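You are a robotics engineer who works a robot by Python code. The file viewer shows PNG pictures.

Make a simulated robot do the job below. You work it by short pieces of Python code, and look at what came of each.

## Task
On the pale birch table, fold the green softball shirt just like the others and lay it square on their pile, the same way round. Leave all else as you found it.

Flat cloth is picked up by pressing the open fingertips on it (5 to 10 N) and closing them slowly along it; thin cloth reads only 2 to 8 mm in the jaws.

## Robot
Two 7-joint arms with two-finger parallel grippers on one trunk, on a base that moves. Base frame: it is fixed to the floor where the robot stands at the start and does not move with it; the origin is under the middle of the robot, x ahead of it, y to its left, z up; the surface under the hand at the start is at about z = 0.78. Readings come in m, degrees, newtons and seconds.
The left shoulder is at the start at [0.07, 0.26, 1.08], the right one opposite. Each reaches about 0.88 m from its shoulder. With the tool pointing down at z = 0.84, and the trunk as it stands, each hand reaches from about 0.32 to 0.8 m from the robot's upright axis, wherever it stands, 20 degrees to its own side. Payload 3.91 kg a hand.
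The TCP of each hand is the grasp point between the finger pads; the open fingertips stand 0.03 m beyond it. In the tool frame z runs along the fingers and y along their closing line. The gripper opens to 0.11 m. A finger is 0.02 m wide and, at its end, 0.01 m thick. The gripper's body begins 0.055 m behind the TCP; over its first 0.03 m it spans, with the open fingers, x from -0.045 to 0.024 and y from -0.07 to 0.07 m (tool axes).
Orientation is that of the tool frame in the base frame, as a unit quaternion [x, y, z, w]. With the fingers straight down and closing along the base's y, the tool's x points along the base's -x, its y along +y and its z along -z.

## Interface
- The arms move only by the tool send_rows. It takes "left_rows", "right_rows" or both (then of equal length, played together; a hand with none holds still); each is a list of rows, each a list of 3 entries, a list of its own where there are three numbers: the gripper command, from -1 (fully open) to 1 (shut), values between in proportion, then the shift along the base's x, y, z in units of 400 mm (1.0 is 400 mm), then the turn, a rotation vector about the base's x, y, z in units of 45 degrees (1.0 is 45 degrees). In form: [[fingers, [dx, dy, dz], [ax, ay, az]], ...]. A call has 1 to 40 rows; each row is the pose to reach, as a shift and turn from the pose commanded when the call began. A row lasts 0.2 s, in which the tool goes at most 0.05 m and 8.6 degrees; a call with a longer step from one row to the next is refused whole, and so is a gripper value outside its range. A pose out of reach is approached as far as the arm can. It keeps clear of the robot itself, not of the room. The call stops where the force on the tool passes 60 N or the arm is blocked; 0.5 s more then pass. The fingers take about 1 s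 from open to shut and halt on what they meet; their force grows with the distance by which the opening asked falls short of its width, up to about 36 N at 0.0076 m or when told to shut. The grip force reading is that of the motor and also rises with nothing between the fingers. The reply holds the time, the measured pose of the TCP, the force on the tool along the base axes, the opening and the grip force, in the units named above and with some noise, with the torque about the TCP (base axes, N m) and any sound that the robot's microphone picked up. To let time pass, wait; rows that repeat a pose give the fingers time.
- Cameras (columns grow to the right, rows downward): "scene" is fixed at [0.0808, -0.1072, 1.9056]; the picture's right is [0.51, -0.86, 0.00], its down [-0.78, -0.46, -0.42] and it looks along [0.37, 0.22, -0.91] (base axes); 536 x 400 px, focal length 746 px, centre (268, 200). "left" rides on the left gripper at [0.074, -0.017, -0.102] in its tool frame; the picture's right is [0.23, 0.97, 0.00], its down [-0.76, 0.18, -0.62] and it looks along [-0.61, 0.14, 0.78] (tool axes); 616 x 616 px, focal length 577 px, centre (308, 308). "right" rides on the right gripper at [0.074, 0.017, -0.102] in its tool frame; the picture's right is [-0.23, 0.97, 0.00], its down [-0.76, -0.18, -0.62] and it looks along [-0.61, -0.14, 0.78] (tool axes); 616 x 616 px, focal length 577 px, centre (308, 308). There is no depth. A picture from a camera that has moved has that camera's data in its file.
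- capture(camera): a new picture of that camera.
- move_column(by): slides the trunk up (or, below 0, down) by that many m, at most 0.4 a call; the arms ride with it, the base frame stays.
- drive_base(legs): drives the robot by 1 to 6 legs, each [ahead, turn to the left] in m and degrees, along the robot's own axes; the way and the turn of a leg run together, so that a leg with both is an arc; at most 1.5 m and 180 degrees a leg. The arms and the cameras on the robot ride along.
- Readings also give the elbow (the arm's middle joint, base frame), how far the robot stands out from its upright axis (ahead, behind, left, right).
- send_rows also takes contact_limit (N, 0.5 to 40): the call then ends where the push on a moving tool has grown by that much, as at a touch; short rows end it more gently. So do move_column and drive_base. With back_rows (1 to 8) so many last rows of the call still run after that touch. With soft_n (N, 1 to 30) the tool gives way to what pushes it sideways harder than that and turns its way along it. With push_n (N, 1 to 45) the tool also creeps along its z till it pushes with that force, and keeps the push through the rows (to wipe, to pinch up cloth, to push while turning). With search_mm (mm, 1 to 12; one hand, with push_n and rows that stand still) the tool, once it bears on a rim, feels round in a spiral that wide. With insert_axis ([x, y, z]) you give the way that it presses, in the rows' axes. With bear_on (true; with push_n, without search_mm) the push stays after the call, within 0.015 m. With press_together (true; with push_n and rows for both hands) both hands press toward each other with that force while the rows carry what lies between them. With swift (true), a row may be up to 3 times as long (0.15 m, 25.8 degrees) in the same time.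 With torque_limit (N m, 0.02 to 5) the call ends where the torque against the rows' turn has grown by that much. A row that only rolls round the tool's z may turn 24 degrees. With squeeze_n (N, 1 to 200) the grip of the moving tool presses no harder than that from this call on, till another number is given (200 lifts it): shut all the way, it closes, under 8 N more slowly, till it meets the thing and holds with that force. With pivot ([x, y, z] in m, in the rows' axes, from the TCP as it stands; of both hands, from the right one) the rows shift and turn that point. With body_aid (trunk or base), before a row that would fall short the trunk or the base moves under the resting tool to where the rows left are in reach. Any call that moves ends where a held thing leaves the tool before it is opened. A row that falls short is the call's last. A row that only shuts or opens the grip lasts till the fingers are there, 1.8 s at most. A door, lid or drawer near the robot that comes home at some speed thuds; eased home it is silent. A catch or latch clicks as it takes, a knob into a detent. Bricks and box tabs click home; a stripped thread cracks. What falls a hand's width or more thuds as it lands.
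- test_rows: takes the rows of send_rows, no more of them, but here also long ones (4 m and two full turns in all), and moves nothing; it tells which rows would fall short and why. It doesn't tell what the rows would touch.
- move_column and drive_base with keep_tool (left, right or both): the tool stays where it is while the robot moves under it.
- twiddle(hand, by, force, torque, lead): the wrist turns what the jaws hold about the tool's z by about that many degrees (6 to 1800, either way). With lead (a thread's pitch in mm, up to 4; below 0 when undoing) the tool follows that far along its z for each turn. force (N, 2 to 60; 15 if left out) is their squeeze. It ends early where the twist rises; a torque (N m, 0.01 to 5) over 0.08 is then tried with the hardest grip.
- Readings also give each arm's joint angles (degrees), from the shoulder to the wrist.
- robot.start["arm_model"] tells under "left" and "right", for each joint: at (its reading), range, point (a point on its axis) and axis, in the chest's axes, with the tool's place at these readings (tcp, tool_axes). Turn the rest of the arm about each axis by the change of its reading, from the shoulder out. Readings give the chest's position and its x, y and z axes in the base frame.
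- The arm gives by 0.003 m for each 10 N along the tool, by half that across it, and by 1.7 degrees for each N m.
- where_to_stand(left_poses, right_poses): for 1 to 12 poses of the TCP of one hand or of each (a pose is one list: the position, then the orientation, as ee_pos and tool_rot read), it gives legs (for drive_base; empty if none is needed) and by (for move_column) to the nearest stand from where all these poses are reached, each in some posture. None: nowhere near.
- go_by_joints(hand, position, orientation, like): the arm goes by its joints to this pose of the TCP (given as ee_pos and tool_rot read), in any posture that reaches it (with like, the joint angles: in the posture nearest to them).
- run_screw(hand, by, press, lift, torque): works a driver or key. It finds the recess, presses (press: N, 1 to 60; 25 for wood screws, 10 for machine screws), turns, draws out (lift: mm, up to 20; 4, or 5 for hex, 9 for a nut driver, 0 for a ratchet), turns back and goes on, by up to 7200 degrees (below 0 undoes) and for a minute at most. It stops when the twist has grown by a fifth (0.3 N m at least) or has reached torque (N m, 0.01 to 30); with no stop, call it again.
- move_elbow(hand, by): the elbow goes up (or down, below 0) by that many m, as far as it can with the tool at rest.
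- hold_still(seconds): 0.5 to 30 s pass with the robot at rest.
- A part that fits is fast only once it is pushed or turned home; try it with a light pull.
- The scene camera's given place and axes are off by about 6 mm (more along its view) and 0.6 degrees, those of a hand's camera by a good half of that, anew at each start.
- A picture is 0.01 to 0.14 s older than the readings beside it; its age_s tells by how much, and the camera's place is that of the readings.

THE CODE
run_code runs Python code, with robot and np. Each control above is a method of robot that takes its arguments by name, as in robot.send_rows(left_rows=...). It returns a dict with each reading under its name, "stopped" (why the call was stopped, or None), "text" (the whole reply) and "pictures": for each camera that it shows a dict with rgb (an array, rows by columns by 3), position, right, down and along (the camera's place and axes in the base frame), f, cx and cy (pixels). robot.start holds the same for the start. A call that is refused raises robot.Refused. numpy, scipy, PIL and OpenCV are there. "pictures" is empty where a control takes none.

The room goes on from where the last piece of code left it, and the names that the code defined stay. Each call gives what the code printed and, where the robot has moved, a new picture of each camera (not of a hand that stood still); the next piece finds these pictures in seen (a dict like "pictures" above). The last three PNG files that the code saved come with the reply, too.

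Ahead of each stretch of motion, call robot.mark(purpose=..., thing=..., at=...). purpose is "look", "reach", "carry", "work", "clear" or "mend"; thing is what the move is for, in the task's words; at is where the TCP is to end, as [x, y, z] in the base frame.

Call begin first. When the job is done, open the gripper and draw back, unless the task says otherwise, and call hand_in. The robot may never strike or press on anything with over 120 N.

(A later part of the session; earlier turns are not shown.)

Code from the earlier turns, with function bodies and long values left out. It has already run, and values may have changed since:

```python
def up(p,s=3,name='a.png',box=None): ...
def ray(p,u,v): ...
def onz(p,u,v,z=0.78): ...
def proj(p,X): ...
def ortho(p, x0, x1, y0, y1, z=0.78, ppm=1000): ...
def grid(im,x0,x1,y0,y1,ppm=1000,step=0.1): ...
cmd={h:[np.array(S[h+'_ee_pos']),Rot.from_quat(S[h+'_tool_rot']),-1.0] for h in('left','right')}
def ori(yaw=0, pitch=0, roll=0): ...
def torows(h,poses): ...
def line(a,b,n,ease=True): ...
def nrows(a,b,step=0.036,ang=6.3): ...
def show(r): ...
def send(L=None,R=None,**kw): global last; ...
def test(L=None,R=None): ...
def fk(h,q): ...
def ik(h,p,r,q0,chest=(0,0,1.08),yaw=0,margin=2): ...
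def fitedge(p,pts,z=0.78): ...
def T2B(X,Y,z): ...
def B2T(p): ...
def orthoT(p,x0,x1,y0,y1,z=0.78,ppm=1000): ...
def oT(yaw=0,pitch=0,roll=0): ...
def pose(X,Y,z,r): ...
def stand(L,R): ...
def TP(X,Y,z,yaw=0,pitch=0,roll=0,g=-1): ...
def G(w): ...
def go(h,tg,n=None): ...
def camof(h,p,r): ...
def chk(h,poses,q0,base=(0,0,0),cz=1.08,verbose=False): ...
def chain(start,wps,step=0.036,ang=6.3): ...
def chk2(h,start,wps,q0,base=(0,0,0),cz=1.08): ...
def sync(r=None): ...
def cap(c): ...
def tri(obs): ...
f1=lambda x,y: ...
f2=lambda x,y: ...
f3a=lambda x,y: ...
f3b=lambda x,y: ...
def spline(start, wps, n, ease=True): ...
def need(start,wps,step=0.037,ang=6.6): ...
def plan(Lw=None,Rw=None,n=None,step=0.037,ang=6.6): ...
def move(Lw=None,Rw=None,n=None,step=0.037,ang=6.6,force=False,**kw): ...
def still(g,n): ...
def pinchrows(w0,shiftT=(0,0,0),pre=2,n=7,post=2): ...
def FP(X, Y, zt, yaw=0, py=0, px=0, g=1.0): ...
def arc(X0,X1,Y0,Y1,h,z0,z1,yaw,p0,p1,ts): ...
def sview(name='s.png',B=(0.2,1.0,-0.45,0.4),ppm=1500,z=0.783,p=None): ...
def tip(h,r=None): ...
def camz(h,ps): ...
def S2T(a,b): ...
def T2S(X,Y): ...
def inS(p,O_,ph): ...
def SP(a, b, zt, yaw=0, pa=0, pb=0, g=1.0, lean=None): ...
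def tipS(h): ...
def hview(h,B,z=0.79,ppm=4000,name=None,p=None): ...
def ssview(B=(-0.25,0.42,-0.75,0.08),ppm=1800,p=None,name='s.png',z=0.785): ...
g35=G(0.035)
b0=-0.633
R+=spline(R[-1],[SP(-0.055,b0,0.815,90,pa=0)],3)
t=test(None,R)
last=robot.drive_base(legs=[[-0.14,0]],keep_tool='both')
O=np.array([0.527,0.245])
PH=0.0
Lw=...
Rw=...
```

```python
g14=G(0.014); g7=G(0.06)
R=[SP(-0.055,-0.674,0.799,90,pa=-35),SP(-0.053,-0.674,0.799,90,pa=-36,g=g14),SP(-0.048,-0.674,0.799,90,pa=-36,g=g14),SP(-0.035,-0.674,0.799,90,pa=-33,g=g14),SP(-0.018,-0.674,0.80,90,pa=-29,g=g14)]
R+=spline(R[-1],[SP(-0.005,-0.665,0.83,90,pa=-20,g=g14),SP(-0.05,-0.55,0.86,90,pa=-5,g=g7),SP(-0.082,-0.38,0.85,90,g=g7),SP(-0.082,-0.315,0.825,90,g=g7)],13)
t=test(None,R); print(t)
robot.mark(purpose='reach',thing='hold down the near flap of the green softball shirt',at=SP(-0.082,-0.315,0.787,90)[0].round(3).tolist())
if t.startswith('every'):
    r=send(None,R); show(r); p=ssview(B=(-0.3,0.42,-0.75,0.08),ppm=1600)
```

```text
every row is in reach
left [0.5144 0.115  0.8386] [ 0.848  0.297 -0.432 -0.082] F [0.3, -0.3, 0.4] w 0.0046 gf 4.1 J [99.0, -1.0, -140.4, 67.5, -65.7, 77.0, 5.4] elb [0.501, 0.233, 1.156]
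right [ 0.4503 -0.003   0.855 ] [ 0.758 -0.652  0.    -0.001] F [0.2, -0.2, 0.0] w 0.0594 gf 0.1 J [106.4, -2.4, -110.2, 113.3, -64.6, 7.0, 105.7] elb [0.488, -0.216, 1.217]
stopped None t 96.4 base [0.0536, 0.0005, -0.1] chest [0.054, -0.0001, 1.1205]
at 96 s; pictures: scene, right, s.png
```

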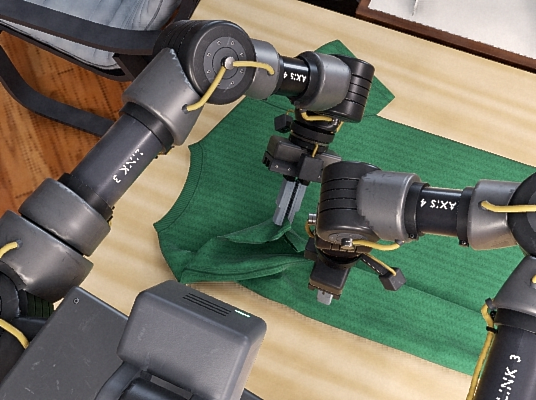

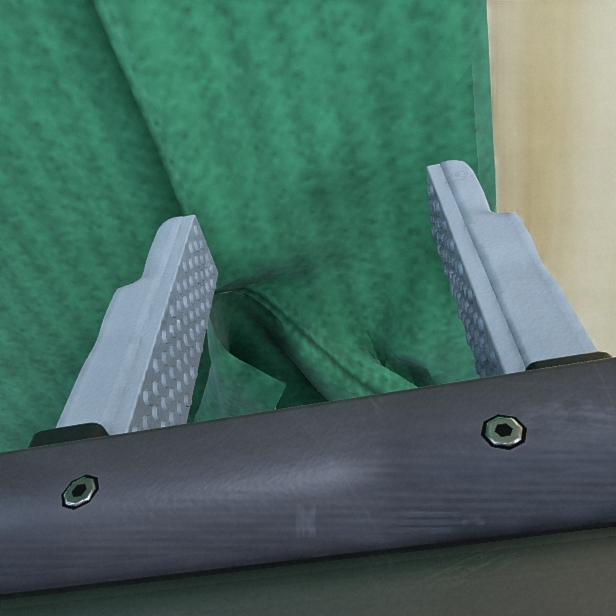

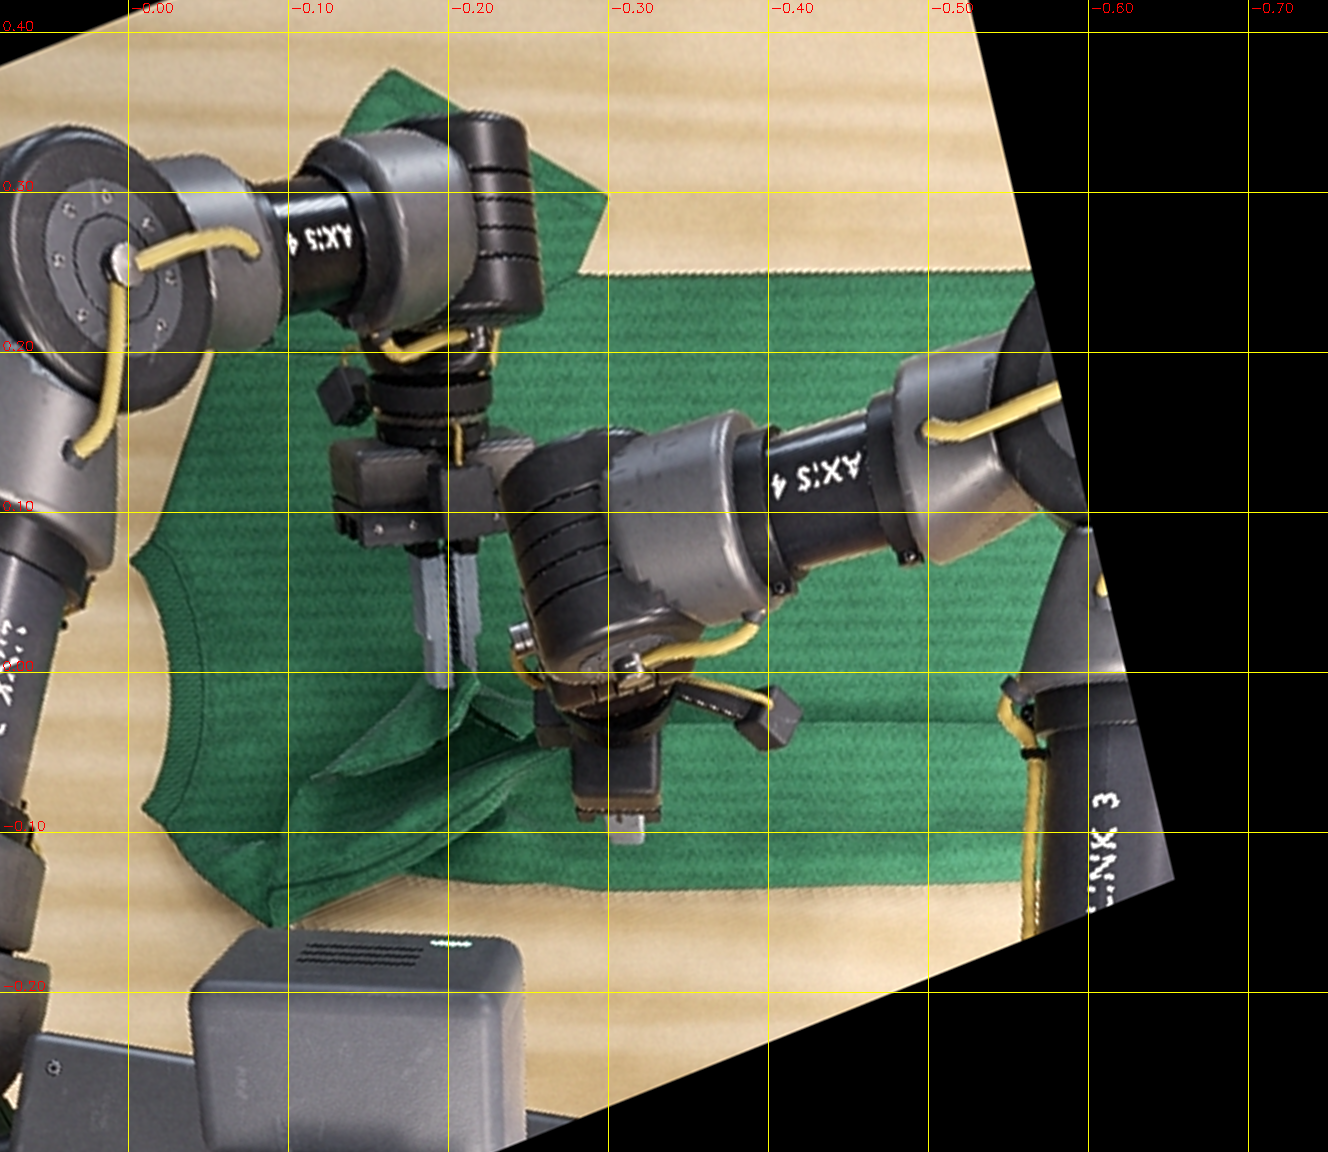

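```python
r=move(None,[SP(-0.08,-0.308,0.79,90,g=g7)],n=3)
r=robot.send_rows(right_rows=still(g7,5),push_n=10,bear_on=True); last=r; show(r)
cmd['right'][0]=np.array(r['right_ee_pos'])
robot.mark(purpose='work',thing='draw the near sleeve of the green softball shirt flat',at=SP(0.02,-0.222,0.81,-150,pa=-42)[0].round(3).tolist())
r=move([SP(0.02,-0.222,0.815,-150,pa=-42)],None,n=6)
p=ssview(B=(-0.2,0.2,-0.4,0.04),ppm=3000)
```

```text
left [0.5146 0.1153 0.8385] [ 0.848  0.297 -0.432 -0.082] F [0.4, -0.3, 0.3] w 0.0046 gf 5.3 J [99.0, -1.0, -140.4, 67.5, -65.7, 77.0, 5.4] elb [0.501, 0.233, 1.156]
right [0.4512 0.0047 0.8194] [ 0.758 -0.652 -0.001 -0.001] F [0.3, -0.3, 0.2] w 0.0594 gf 0.1 J [102.0, -4.3, -112.7, 110.2, -63.8, 3.3, 104.2] elb [0.493, -0.204, 1.187]
stopped None t 97.3 base [0.0536, 0.0005, -0.1] chest [0.0543, 0.0002, 1.1206]
left [0.5141 0.1151 0.8385] [ 0.848  0.297 -0.432 -0.082] F [0.3, -0.3, 0.3] w 0.0046 gf 4.4 J [99.0, -1.0, -140.4, 67.5, -65.7, 77.0, 5.4] elb [0.501, 0.233, 1.156]
right [0.4516 0.0046 0.8144] [ 0.759 -0.651 -0.001 -0.001] F [0.5, -0.9, 8.7] w 0.0594 gf 0.1 J [101.4, -4.3, -113.1, 109.7, -63.6, 2.9, 103.6] elb [0.494, -0.204, 1.183]
stopped None t 98.6 base [0.0536, 0.0005, -0.1] chest [0.0536, 0.0001, 1.1206]
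left [0.5569 0.1073 0.8372] [ 0.881  0.309 -0.352 -0.066] F [-0.3, -0.7, 0.4] w 0.0044 gf 4.1 J [100.1, -3.1, -140.8, 61.8, -64.1, 72.1, 6.4] elb [0.499, 0.22, 1.163]
right [0.4516 0.0046 0.8142] [ 0.759 -0.651 -0.001 -0.001] F [0.3, -1.4, 11.1] w 0.0594 gf 0.2 J [101.3, -4.3, -113.1, 109.6, -63.7, 2.9, 103.6] elb [0.494, -0.204, 1.182]
stopped None t 100.2 base [0.0536, 0.0005, -0.1] chest [0.0535, -0.0, 1.1206]
at 100 s; pictures: scene, right, left, s.png
```

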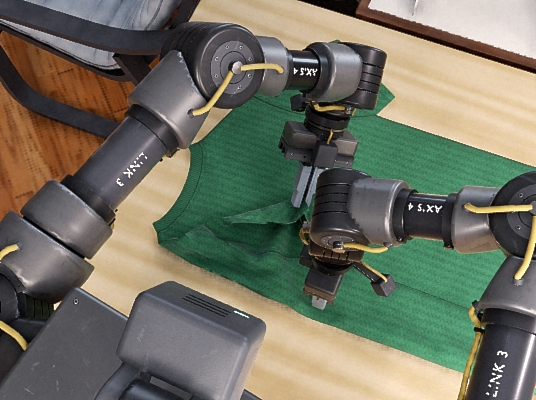

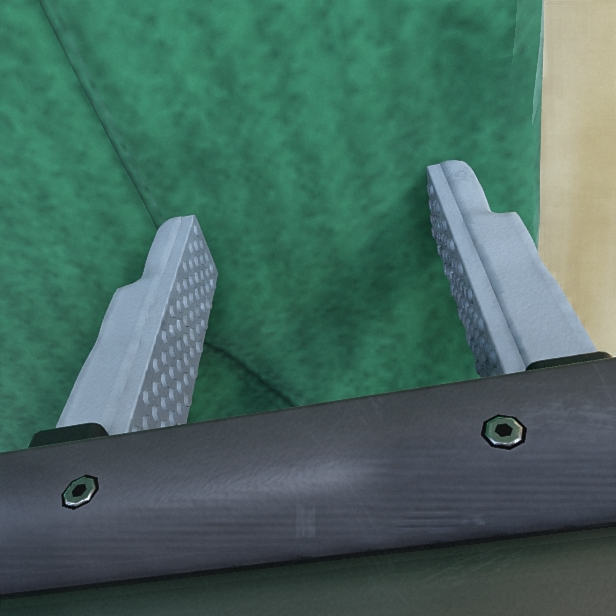

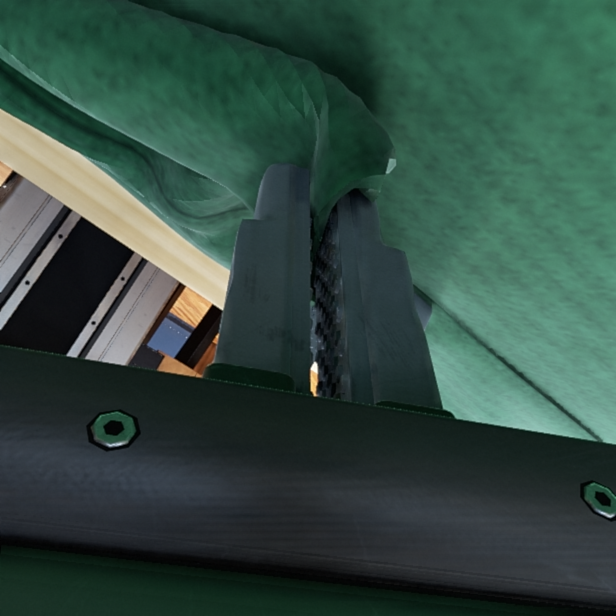

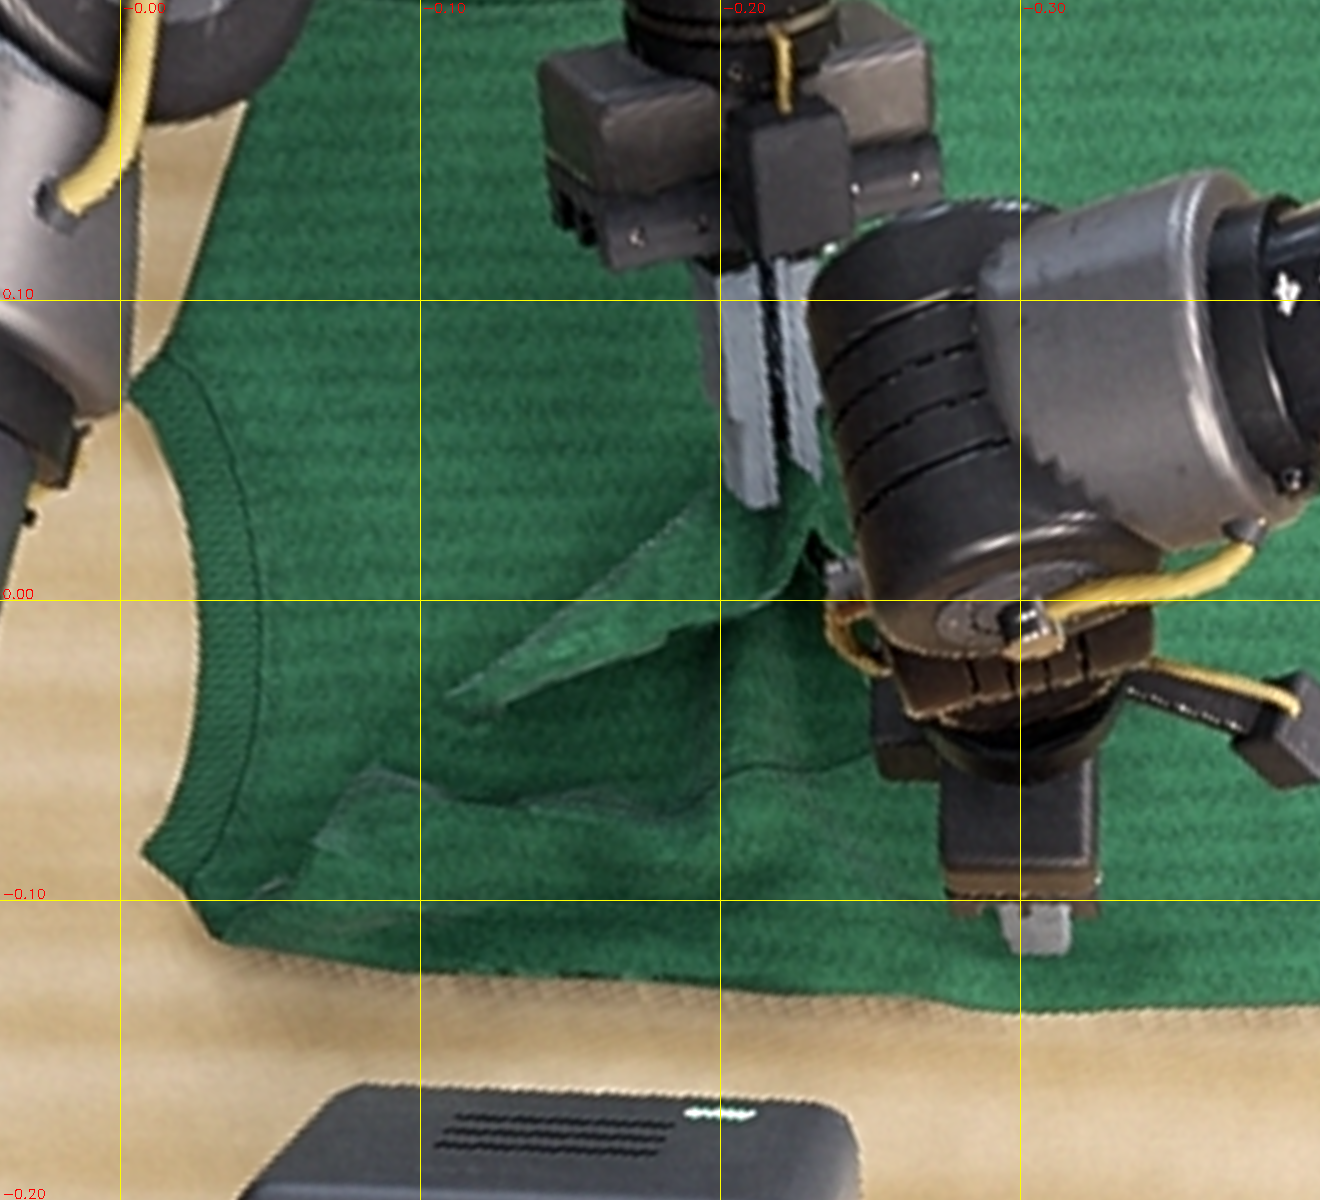

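```python
r=move([SP(0.05,-0.198,0.81,-150,pa=-38)],None,n=5)
p=ssview(B=(-0.2,0.2,-0.4,0.04),ppm=3000)
```

```text
left [0.5808 0.1351 0.8341] [ 0.892  0.312 -0.321 -0.061] F [-1.9, -2.7, -0.2] w 0.0031 gf 36.0 J [100.7, -2.3, -144.9, 59.5, -62.2, 71.4, 4.0] elb [0.5, 0.227, 1.166]
right [0.452  0.0053 0.8144] [ 0.759 -0.651 -0.001 -0.002] F [1.6, 0.6, 10.6] w 0.0596 gf 0.2 J [101.3, -4.3, -113.1, 109.6, -63.6, 2.8, 103.5] elb [0.494, -0.204, 1.182]
stopped None t 102.2 base [0.0536, 0.0005, -0.1] chest [0.0535, -0.0, 1.1206]
at 102 s; pictures: scene, left, s.png
```

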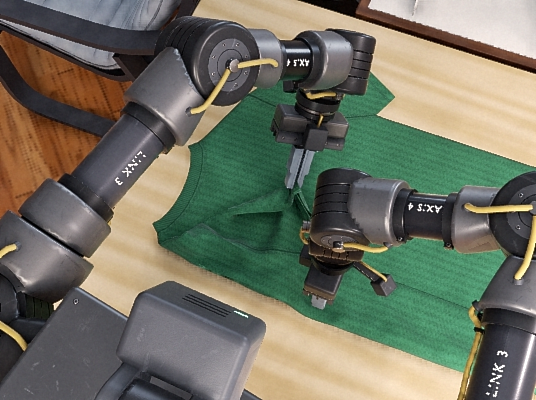

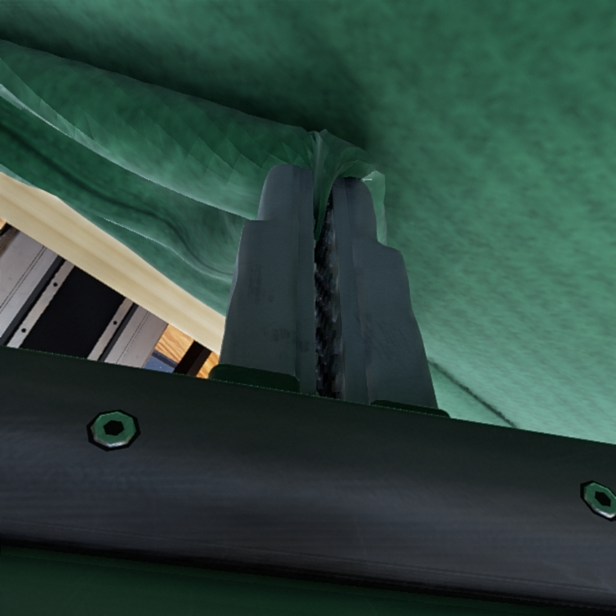

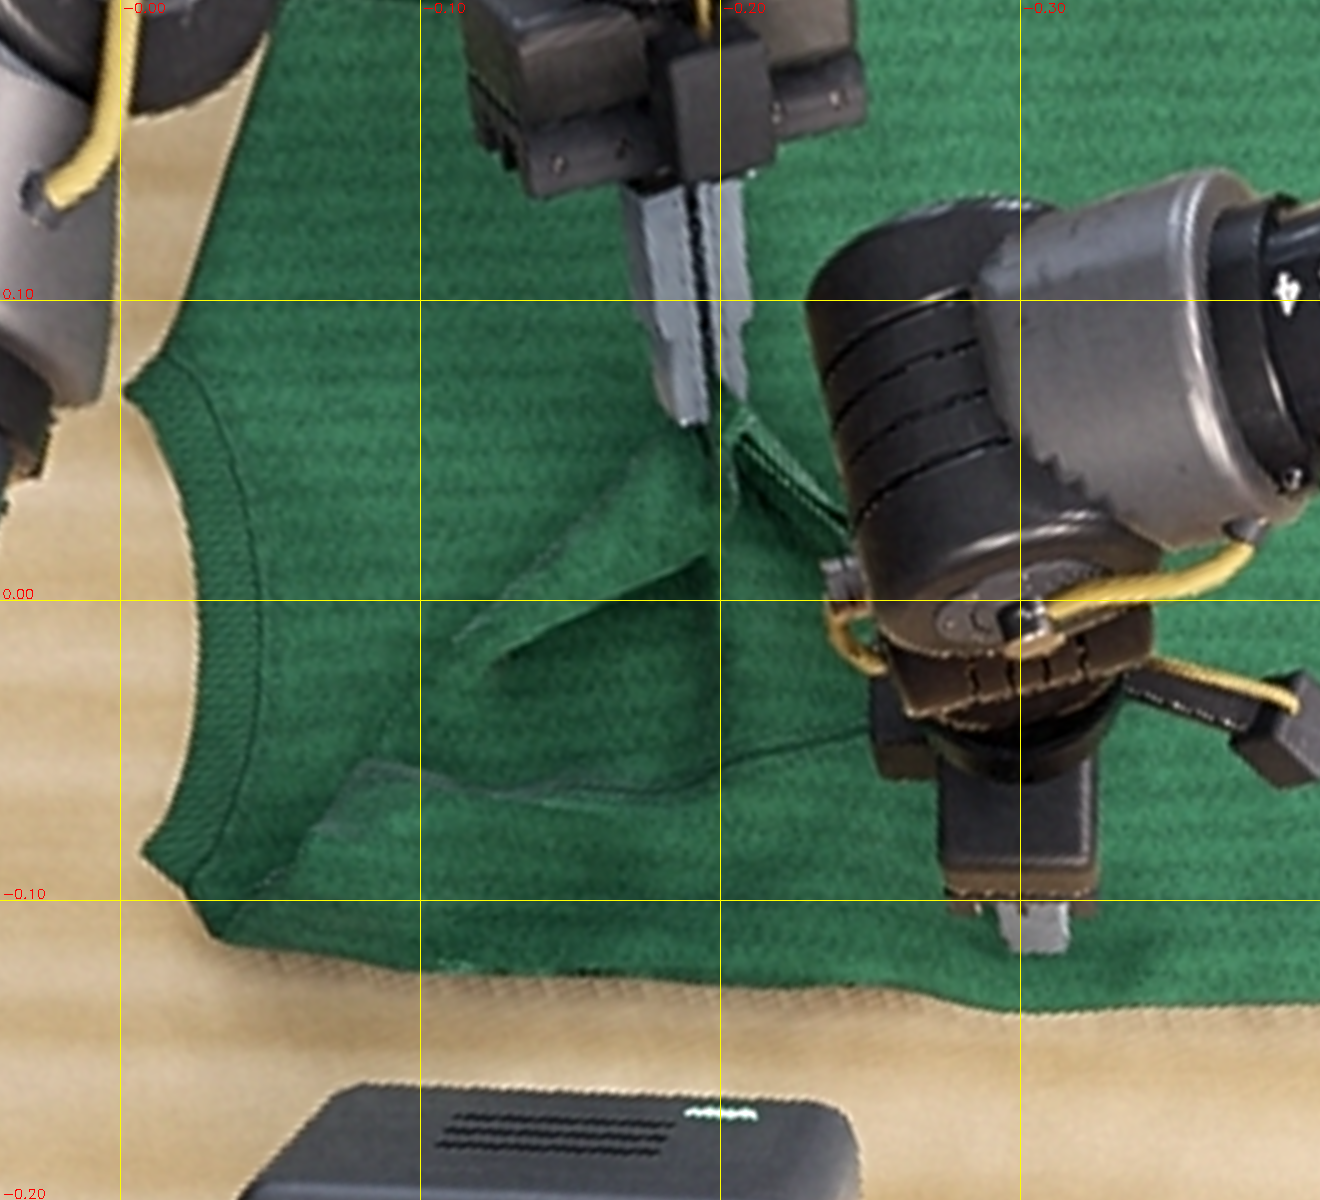

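```python
L=[cmd['left']]+spline(cmd['left'],[SP(0.085,-0.178,0.803,-150,pa=-30)],9)
L=[(np.array(a),b,c) for a,b,c in L]
t=test(L); print(t)
if t.startswith('every'):
    r=send(L,squeeze_n=1.5); show(r); print(tipS('left'))
    p=ssview(B=(-0.2,0.2,-0.4,0.04),ppm=3000)
```

```text
every row is in reach
left [0.6095 0.1602 0.829 ] [ 0.911  0.322 -0.254 -0.049] F [-0.8, -0.8, 0.3] w 0.0033 gf 1.2 J [100.7, 0.9, -141.8, 58.3, -64.5, 62.3, 1.7] elb [0.501, 0.246, 1.167]
right [0.452  0.0052 0.8143] [ 0.759 -0.651 -0.001 -0.001] F [1.0, -0.2, 10.8] w 0.0594 gf 0.4 J [101.4, -4.3, -113.1, 109.6, -63.6, 2.9, 103.5] elb [0.494, -0.204, 1.182]
stopped None t 104.8 base [0.0536, 0.0005, -0.1] chest [0.0536, 0.0002, 1.1203]
[ 0.0846 -0.1777  0.803 ]
at 105 s; pictures: scene, left, s.png
```

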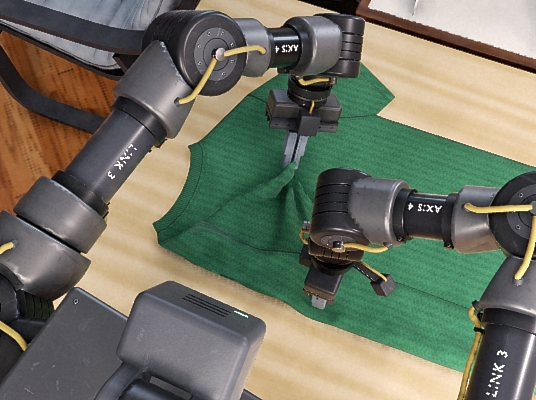

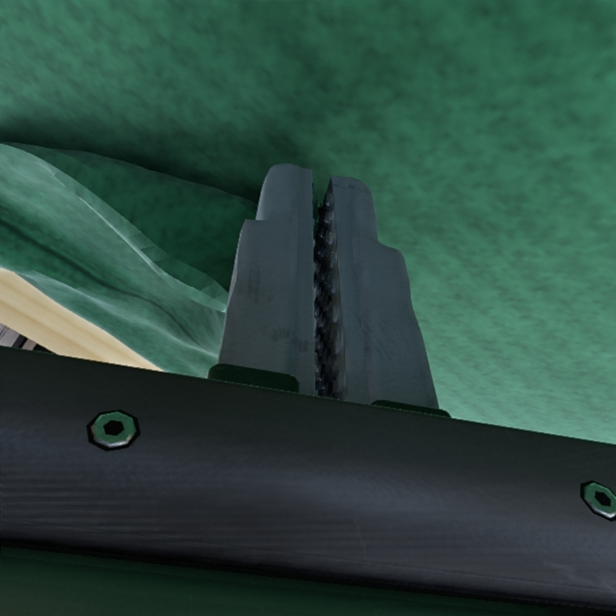

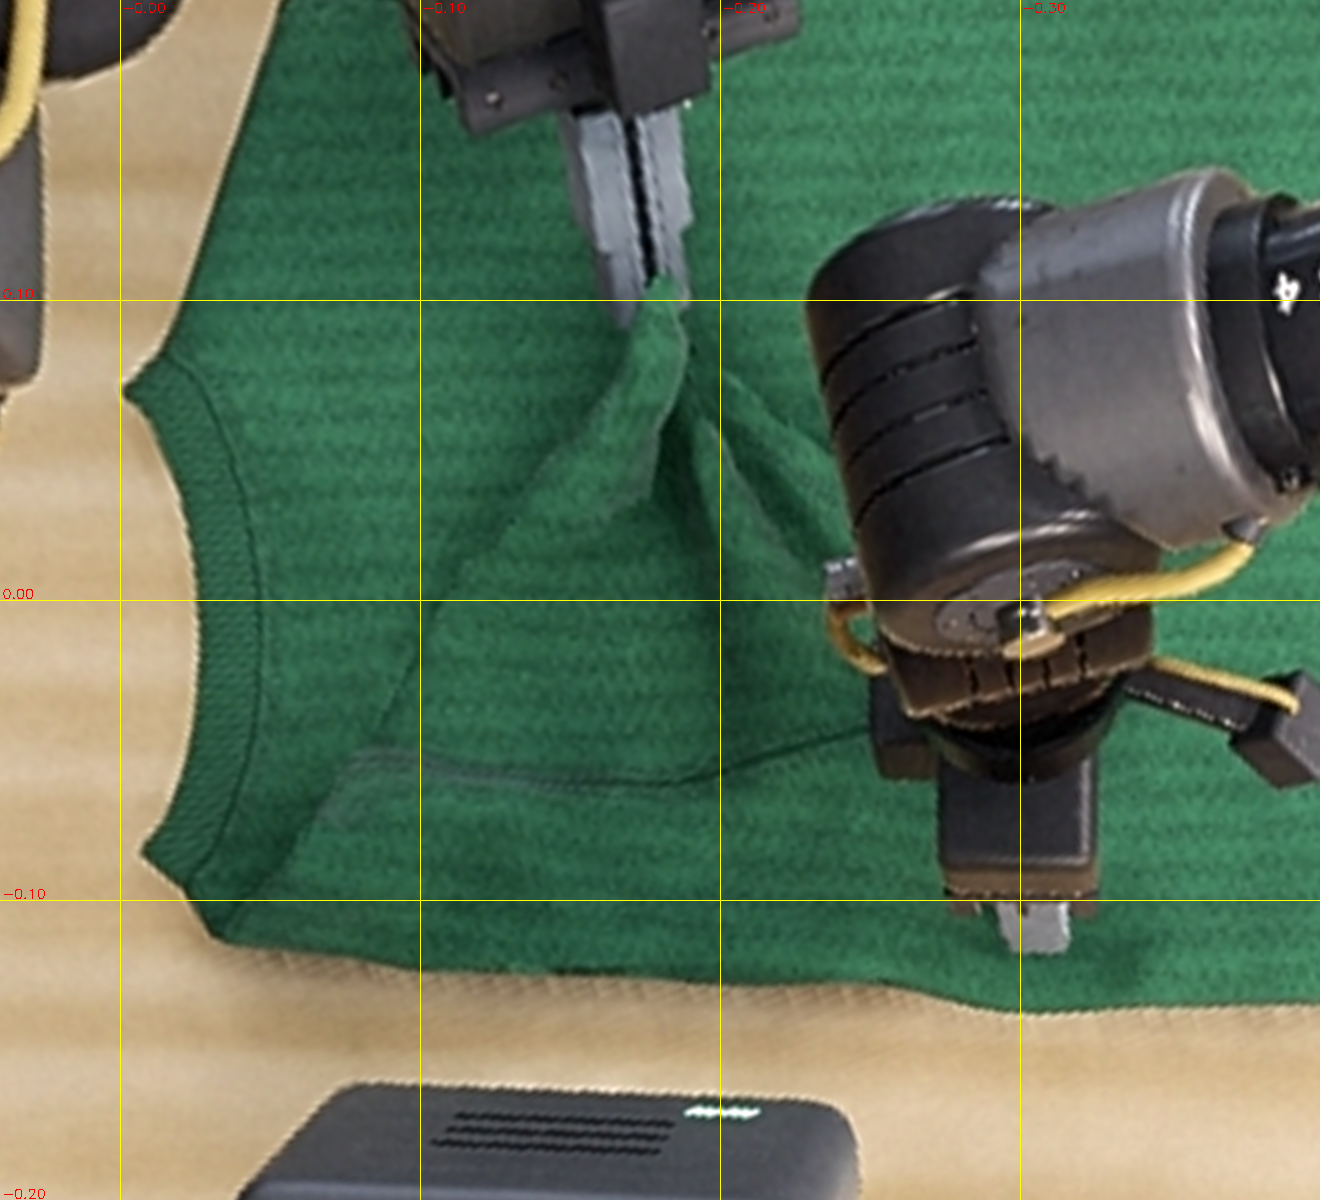

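```python
robot.mark(purpose='clear',thing='near sleeve of the green softball shirt',at=SP(0.15,-0.16,0.87,-150,pa=0)[0].round(3).tolist())
L=[SP(0.09,-0.176,0.802,-150,pa=-28,g=G(0.02)),SP(0.097,-0.174,0.80,-150,pa=-26,g=G(0.02))]
L+=spline(L[-1],[SP(0.125,-0.168,0.80,-150,pa=-17,g=G(0.025)),SP(0.15,-0.16,0.87,-150,pa=0,g=G(0.05))],7)
t=test(L); print(t)
if t.startswith('every'):
    r=send(L,squeeze_n=200); show(r)
    sync(); 
    r=move(None,[SP(-0.078,-0.315,0.83,90,g=g7),SP(0.0,-0.5,0.88,90,g=g7),SP(0.08,-0.64,0.88,90,g=g7)])
    p=ssview(B=(-0.2,0.42,-0.75,0.08),ppm=1800)
```

```text
every row is in reach
left [0.657  0.1853 0.9003] [ 0.944  0.331  0.001 -0.001] F [-0.2, 0.2, 0.1] w 0.0504 gf 0.0 J [111.1, 15.1, -124.2, 81.2, -65.0, 24.2, 14.0] elb [0.478, 0.333, 1.238]
right [0.4517 0.0051 0.8143] [ 0.758 -0.652 -0.001 -0.001] F [1.8, -0.2, 10.9] w 0.0594 gf 0.2 J [101.4, -4.3, -113.0, 109.7, -63.7, 2.9, 103.7] elb [0.494, -0.204, 1.182]
stopped None t 107.4 base [0.0537, 0.0005, -0.1] chest [0.0539, 0.0002, 1.1201]
Traceback (most recent call last):
  File "code56", line 9, in <module>
    r=move(None,[SP(-0.078,-0.315,0.83,90,g=g7),SP(0.0,-0.5,0.88,90,g=g7),SP(0.08,-0.64,0.88,90,g=g7)])
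  File "code17", line 26, in move
    r=send(L,R,**kw); show(r); return r
  File "code3", line 31, in send
    r=robot.send_rows(**a,**kw); last=r
Refused: row 6 steps farther than a row can; nothing moved
at 107 s; pictures: scene, left
```

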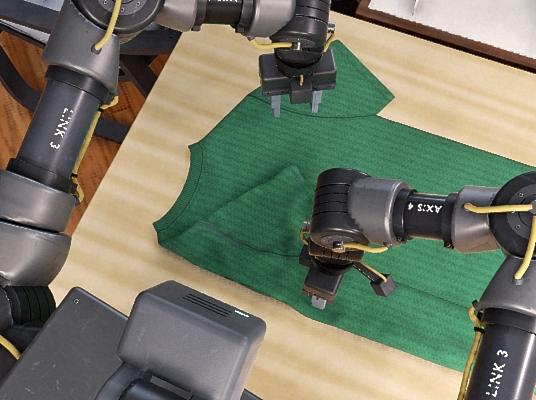

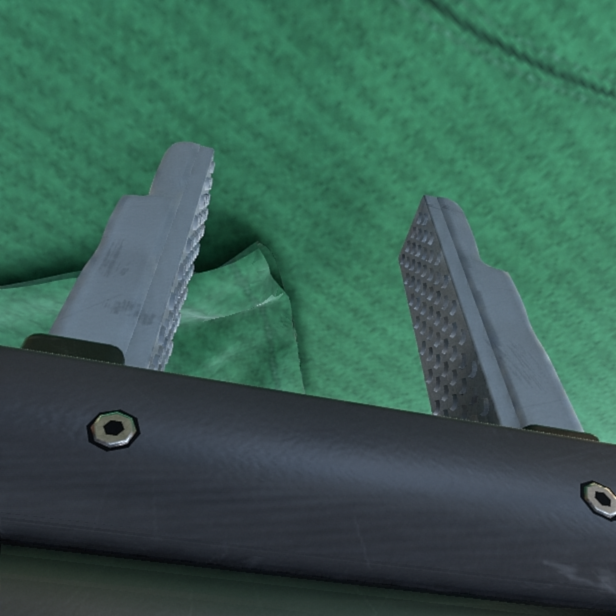

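```python
def okrows(start,P,dl=0.047,al=8.2):
    W=[start]+P
    return all(np.linalg.norm(np.array(W[i+1][0])-W[i][0])<dl and np.degrees((W[i+1][1]*W[i][1].inv()).magnitude())<al for i in range(len(P)))
def plan(Lw=None,Rw=None,n=None,step=0.037,ang=6.6):
    n=n or max(2,max(need(cmd[h],w,step,ang) for h,w in(('left',Lw),('right',Rw)) if w))
    while True:
        L=spline(cmd['left'],Lw,n) if Lw else None; R=spline(cmd['right'],Rw,n) if Rw else None
        if (not L or okrows(cmd['left'],L)) and (not R or okrows(cmd['right'],R)): return L,R
        n+=1
for bx,cz in[(0.174,1.12),(0.174,1.2),(0.19,1.2),(0.1,1.12),(0.054,1.12)]:
  for ln in(30,45):
    sh=np.array([bx-0.054,0,cz-1.12])
    Lw=[SP(0.33,-0.195,0.783,-121),SP(0.27,-0.19,0.88,-110),SP(0.145,-0.19,0.915,-90,lean=(10,10)),SP(0.03,-0.19,0.87,-70,lean=(ln*0.75,25)),SP(-0.03,-0.19,0.81,-59,lean=(ln,31))]
    Rw=[SP(0.232,-0.68,0.783,90),SP(0.145,-0.68,0.84,90,pa=10),SP(0.076,-0.68,0.80,90,pa=ln)]
    print(bx,cz,ln,'L',chk2('left',(cmd['left'][0]+sh,cmd['left'][1],0),Lw,last['left_joint angles'],(bx,0,0),cz))
    print('      R',chk2('right',(cmd['right'][0]+sh,cmd['right'][1],0),Rw,last['right_joint angles'],(bx,0,0),cz))
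```

```text
0.174 1.12 30 L [(0, [97, 5, -127, 52, -64, 28, 28]), (0, [108, 15, -116, 77, -73, 22, 50]), (0, [115, 21, -106, 119, -77, 8, 106]), (3, [141, -21, -140, 142, -33, -8, 165]), (56, [129, -21, -142, 140, -38, -11, 170])]
      R [(0, [103, 22, -135, 67, -56, 26, 40]), (0, [116, 40, -132, 105, -55, 5, 53]), (0, [110, 57, -134, 131, -44, -34, 51])]
0.174 1.12 45 L [(0, [97, 5, -127, 52, -64, 28, 28]), (0, [108, 15, -116, 77, -73, 22, 50]), (0, [115, 21, -106, 119, -77, 8, 106]), (21, [136, -21, -132, 142, -51, -7, 170]), (88, [109, -21, -123, 125, -82, 2, 170])]
      R [(0, [103, 22, -135, 67, -56, 26, 40]), (0, [116, 40, -132, 105, -55, 5, 53]), (0, [97, 69, -131, 135, -18, -51, 24])]
0.174 1.2 30 L [(0, [88, 2, -131, 43, -58, 27, 27]), (0, [100, 14, -118, 76, -67, 16, 51]), (0, [106, 19, -111, 118, -73, -3, 106]), (2, [120, -21, -141, 138, -48, -19, 170]), (57, [91, -10, -126, 125, -82, -17, 170])]
      R [(0, [94, 20, -137, 60, -49, 24, 40]), (0, [106, 38, -135, 102, -48, -2, 52]), (0, [97, 55, -137, 123, -28, -40, 40])]
0.174 1.2 45 L [(0, [88, 2, -131, 43, -58, 27, 27]), (0, [100, 14, -118, 76, -67, 16, 51]), (0, [106, 19, -111, 118, -73, -3, 106]), (28, [115, -21, -136, 134, -62, -15, 170]), (84, [93, -21, -133, 116, -82, -12, 170])]
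      R [(0, [94, 20, -137, 60, -49, 24, 40]), (0, [106, 38, -135, 102, -48, -2, 52]), (0, [82, 64, -136, 126, 11, -50, 3])]
0.19 1.2 30 L [(0, [89, 6, -127, 52, -59, 21, 30]), (0, [100, 16, -117, 81, -68, 13, 54]), (0, [106, 19, -111, 122, -74, -4, 109]), (8, [121, -21, -141, 140, -47, -19, 170]), (65, [90, -10, -125, 125, -82, -17, 170])]
      R [(0, [95, 22, -136, 66, -49, 20, 42]), (0, [106, 40, -134, 105, -49, -4, 53]), (0, [96, 57, -137, 126, -28, -42, 39])]
0.19 1.2 45 L [(0, [89, 6, -127, 52, -59, 21, 30]), (0, [100, 16, -117, 81, -68, 13, 54]), (0, [106, 19, -111, 122, -74, -4, 109]), (35, [115, -21, -136, 135, -62, -15, 170]), (91, [92, -21, -133, 117, -82, -11, 170])]
      R [(0, [95, 22, -136, 66, -49, 20, 42]), (0, [106, 40, -134, 105, -49, -4, 53]), (0, [78, 66, -134, 128, 15, -51, -2])]
0.1 1.12 30 L [(20, [91, -6, -145, 24, -57, 48, 23]), (8, [105, 1, -129, 45, -72, 38, 33]), (0, [114, 18, -111, 101, -75, 10, 90]), (0, [112, 5, -112, 130, -81, -4, 150]), (27, [106, -7, -119, 129, -82, -8, 170])]
      R [(5, [91, 6, -145, 24, -61, 49, 23]), (0, [110, 34, -127, 85, -58, 11, 43]), (0, [106, 53, -128, 116, -43, -25, 46])]
0.1 1.12 45 L [(20, [91, -6, -145, 24, -57, 48, 23]), (8, [105, 1, -129, 45, -72, 38, 33]), (0, [114, 18, -111, 101, -75, 10, 90]), (0, [116, -7, -119, 133, -82, -8, 164]), (54, [109, -21, -128, 120, -82, -3, 170])]
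      R [(5, [91, 6, -145, 24, -61, 49, 23]), (0, [110, 34, -127, 85, -58, 11, 43]), (0, [98, 61, -128, 122, -22, -42, 29])]
0.054 1.12 30 L [(46, [91, -5, -145, 22, -53, 47, 25]), (33, [101, -6, -145, 29, -65, 53, 31]), (0, [115, 14, -118, 89, -69, 15, 82]), (0, [114, 7, -116, 120, -77, -4, 139]), (5, [107, -7, -122, 126, -82, -10, 170])]
      R [(30, [91, 6, -145, 22, -56, 48, 25]), (4, [107, 27, -130, 71, -56, 19, 38]), (0, [105, 48, -129, 107, -40, -19, 44])]
0.054 1.12 45 L [(46, [91, -5, -145, 22, -53, 47, 25]), (33, [101, -6, -145, 29, -65, 53, 31]), (0, [115, 14, -118, 89, -69, 15, 82]), (0, [114, -3, -120, 124, -82, -10, 151]), (32, [109, -20, -131, 118, -82, -7, 170])]
      R [(30, [91, 6, -145, 22, -56, 48, 25]), (4, [107, 27, -130, 71, -56, 19, 38]), (0, [99, 56, -129, 114, -21, -36, 31])]
at 107 s; pictures: none, as the robot has not moved
```

```python
for y0 in(-121,-301):
  sh=np.array([0.12,0,0])
  pre=[SP(0.25,-0.18,0.87,(-150+y0)/2),SP(0.33,-0.195,0.783,y0),SP(0.27,-0.19,0.88,y0+11),SP(0.145,-0.19,0.915,y0+31,lean=(10,10))]
  o=chk2('left',(cmd['left'][0]+sh,cmd['left'][1],0),pre,last['left_joint angles'],(0.174,0,0),1.12); print(y0,o)
  for bx in(0.174,0.05,-0.03):
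    for ln,d in((30,31),(45,31),(45,10)):
      print('   ',bx,ln,d,chk2('left',pre[-1],[SP(0.03,-0.19,0.87,y0+51,lean=(ln*0.75,d*0.8)),SP(-0.03,-0.19,0.81,y0+62,lean=(ln,d))],o[-1][1],(bx,0,0),1.12))
```

```text
-121 [(0, [110, 17, -120, 86, -67, 21, 31]), (0, [97, 5, -129, 52, -63, 28, 29]), (0, [109, 15, -118, 78, -72, 23, 51]), (0, [116, 20, -108, 119, -75, 8, 106])]
    0.174 30 31 [(3, [141, -21, -140, 142, -33, -8, 165]), (56, [129, -21, -142, 140, -38, -11, 170])]
    0.174 45 31 [(21, [136, -21, -132, 142, -50, -7, 170]), (88, [109, -21, -123, 125, -82, 2, 170])]
    0.174 45 10 [(37, [136, -21, -137, 142, -44, -17, 170]), (95, [127, -21, -145, 142, -41, -29, 170])]
    0.05 30 31 [(0, [112, 8, -114, 119, -80, -5, 137]), (3, [107, -8, -122, 126, -82, -11, 170])]
    0.05 45 31 [(0, [114, -2, -120, 123, -82, -10, 150]), (30, [109, -20, -131, 118, -82, -7, 170])]
    0.05 45 10 [(0, [112, 4, -118, 130, -82, -20, 154]), (49, [106, -6, -127, 128, -82, -29, 170])]
    -0.03 30 31 [(0, [111, 7, -118, 101, -75, -3, 119]), (0, [105, -2, -122, 110, -81, -12, 151])]
    -0.03 45 31 [(0, [111, 1, -121, 105, -79, -11, 130]), (0, [107, -18, -134, 111, -82, -13, 166])]
    -0.03 45 10 [(0, [111, 8, -120, 113, -74, -20, 132]), (12, [105, -7, -131, 120, -82, -32, 170])]
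-301 [(0, [117, 13, -136, 89, -51, 27, -52]), (0, [103, 2, -145, 59, -45, 37, -136]), (0, [117, 10, -136, 82, -53, 31, -120]), (0, [127, 15, -125, 120, -57, 11, -72])]
    0.174 30 31 [(3, [141, -21, -140, 142, -33, -8, -15]), (18, [107, -21, -118, 142, -82, -5, 19])]
    0.174 45 31 [(12, [126, -21, -123, 142, -68, -5, 1]), (51, [110, -21, -121, 142, -82, -4, 18])]
    0.174 45 10 [(35, [129, -21, -129, 142, -59, -15, 0]), (71, [108, -21, -126, 142, -82, -19, 22])]
    0.05 30 31 [(0, [121, 2, -127, 120, -63, -2, -41]), (0, [114, -13, -131, 127, -69, -10, -7])]
    0.05 45 31 [(0, [122, -7, -130, 124, -69, -8, -29]), (12, [109, -21, -132, 126, -82, -11, 2])]
    0.05 45 10 [(0, [122, -3, -131, 130, -65, -20, -25]), (14, [109, -21, -136, 136, -82, -29, 18])]
    -0.03 30 31 [(0, [119, 2, -132, 103, -60, 3, -57]), (0, [112, -8, -133, 112, -67, -8, -27])]
    -0.03 45 31 [(0, [119, -5, -134, 107, -65, -6, -47]), (0, [110, -20, -138, 111, -76, -11, -13])]
    -0.03 45 10 [(0, [119, 2, -133, 114, -60, -16, -45]), (0, [110, -16, -140, 123, -74, -31, 0])]
at 107 s; pictures: none, as the robot has not moved
```

```python
g26=G(0.027)
robot.mark(purpose='reach',thing='far sleeve and hem of the green softball shirt',at=SP(0.33,-0.195,0.783,-121)[0].round(3).tolist())
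r=move([SP(0.212,-0.178,0.85,-121,g=g26)],[SP(-0.078,-0.315,0.83,90,g=g7),SP(0.0,-0.5,0.87,90,g=g26),SP(0.112,-0.662,0.85,90,g=g26)])
if r:
    p=ssview(B=(-0.2,0.42,-0.75,0.08),ppm=1800)
    last=robot.drive_base(legs=[[0.12,0]]); show(last); sync(); print(tipS('left'),tipS('right'))
    l11=hview('left',(0.22,0.42,-0.34,-0.1),z=0.783); r11=hview('right',(0.14,0.32,-0.74,-0.54),z=0.783)
```

```text
left [0.7205 0.1767 0.8796] [ 0.831  0.556  0.    -0.001] F [-0.2, 0.2, 0.1] w 0.0264 gf 0.0 J [103.7, 5.6, -126.0, 53.8, -69.1, 31.1, 27.3] elb [0.497, 0.271, 1.191]
right [ 0.6938 -0.3174  0.8762] [ 0.759 -0.651 -0.001  0.001] F [0.1, -0.2, -0.1] w 0.0275 gf 0.0 J [107.1, 23.7, -128.3, 67.5, -66.6, 26.1, 35.1] elb [0.47, -0.39, 1.206]
stopped None t 110.8 base [0.0536, 0.0005, -0.1] chest [0.0541, 0.0, 1.1193]
left [0.8419 0.1768 0.8783] [ 0.831  0.556  0.    -0.001] F [0.2, 0.3, 0.0] w 0.0264 gf 0.1 J [103.7, 5.6, -126.0, 53.8, -69.1, 31.0, 27.3] elb [0.617, 0.271, 1.191]
right [ 0.8153 -0.3174  0.875 ] [ 0.759 -0.651 -0.001  0.001] F [0.4, -0.3, -0.2] w 0.0275 gf 0.0 J [107.1, 23.7, -128.3, 67.6, -66.6, 26.1, 35.2] elb [0.59, -0.391, 1.206]
stopped None t 112.5 base [0.175, -0.0001, -0.3] chest [0.1759, -0.0002, 1.1192]
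[ 0.3318 -0.196   0.8483] [ 0.2316 -0.6807  0.845 ]
at 112 s; pictures: scene, right, left, s.png, left.png, right.png
```

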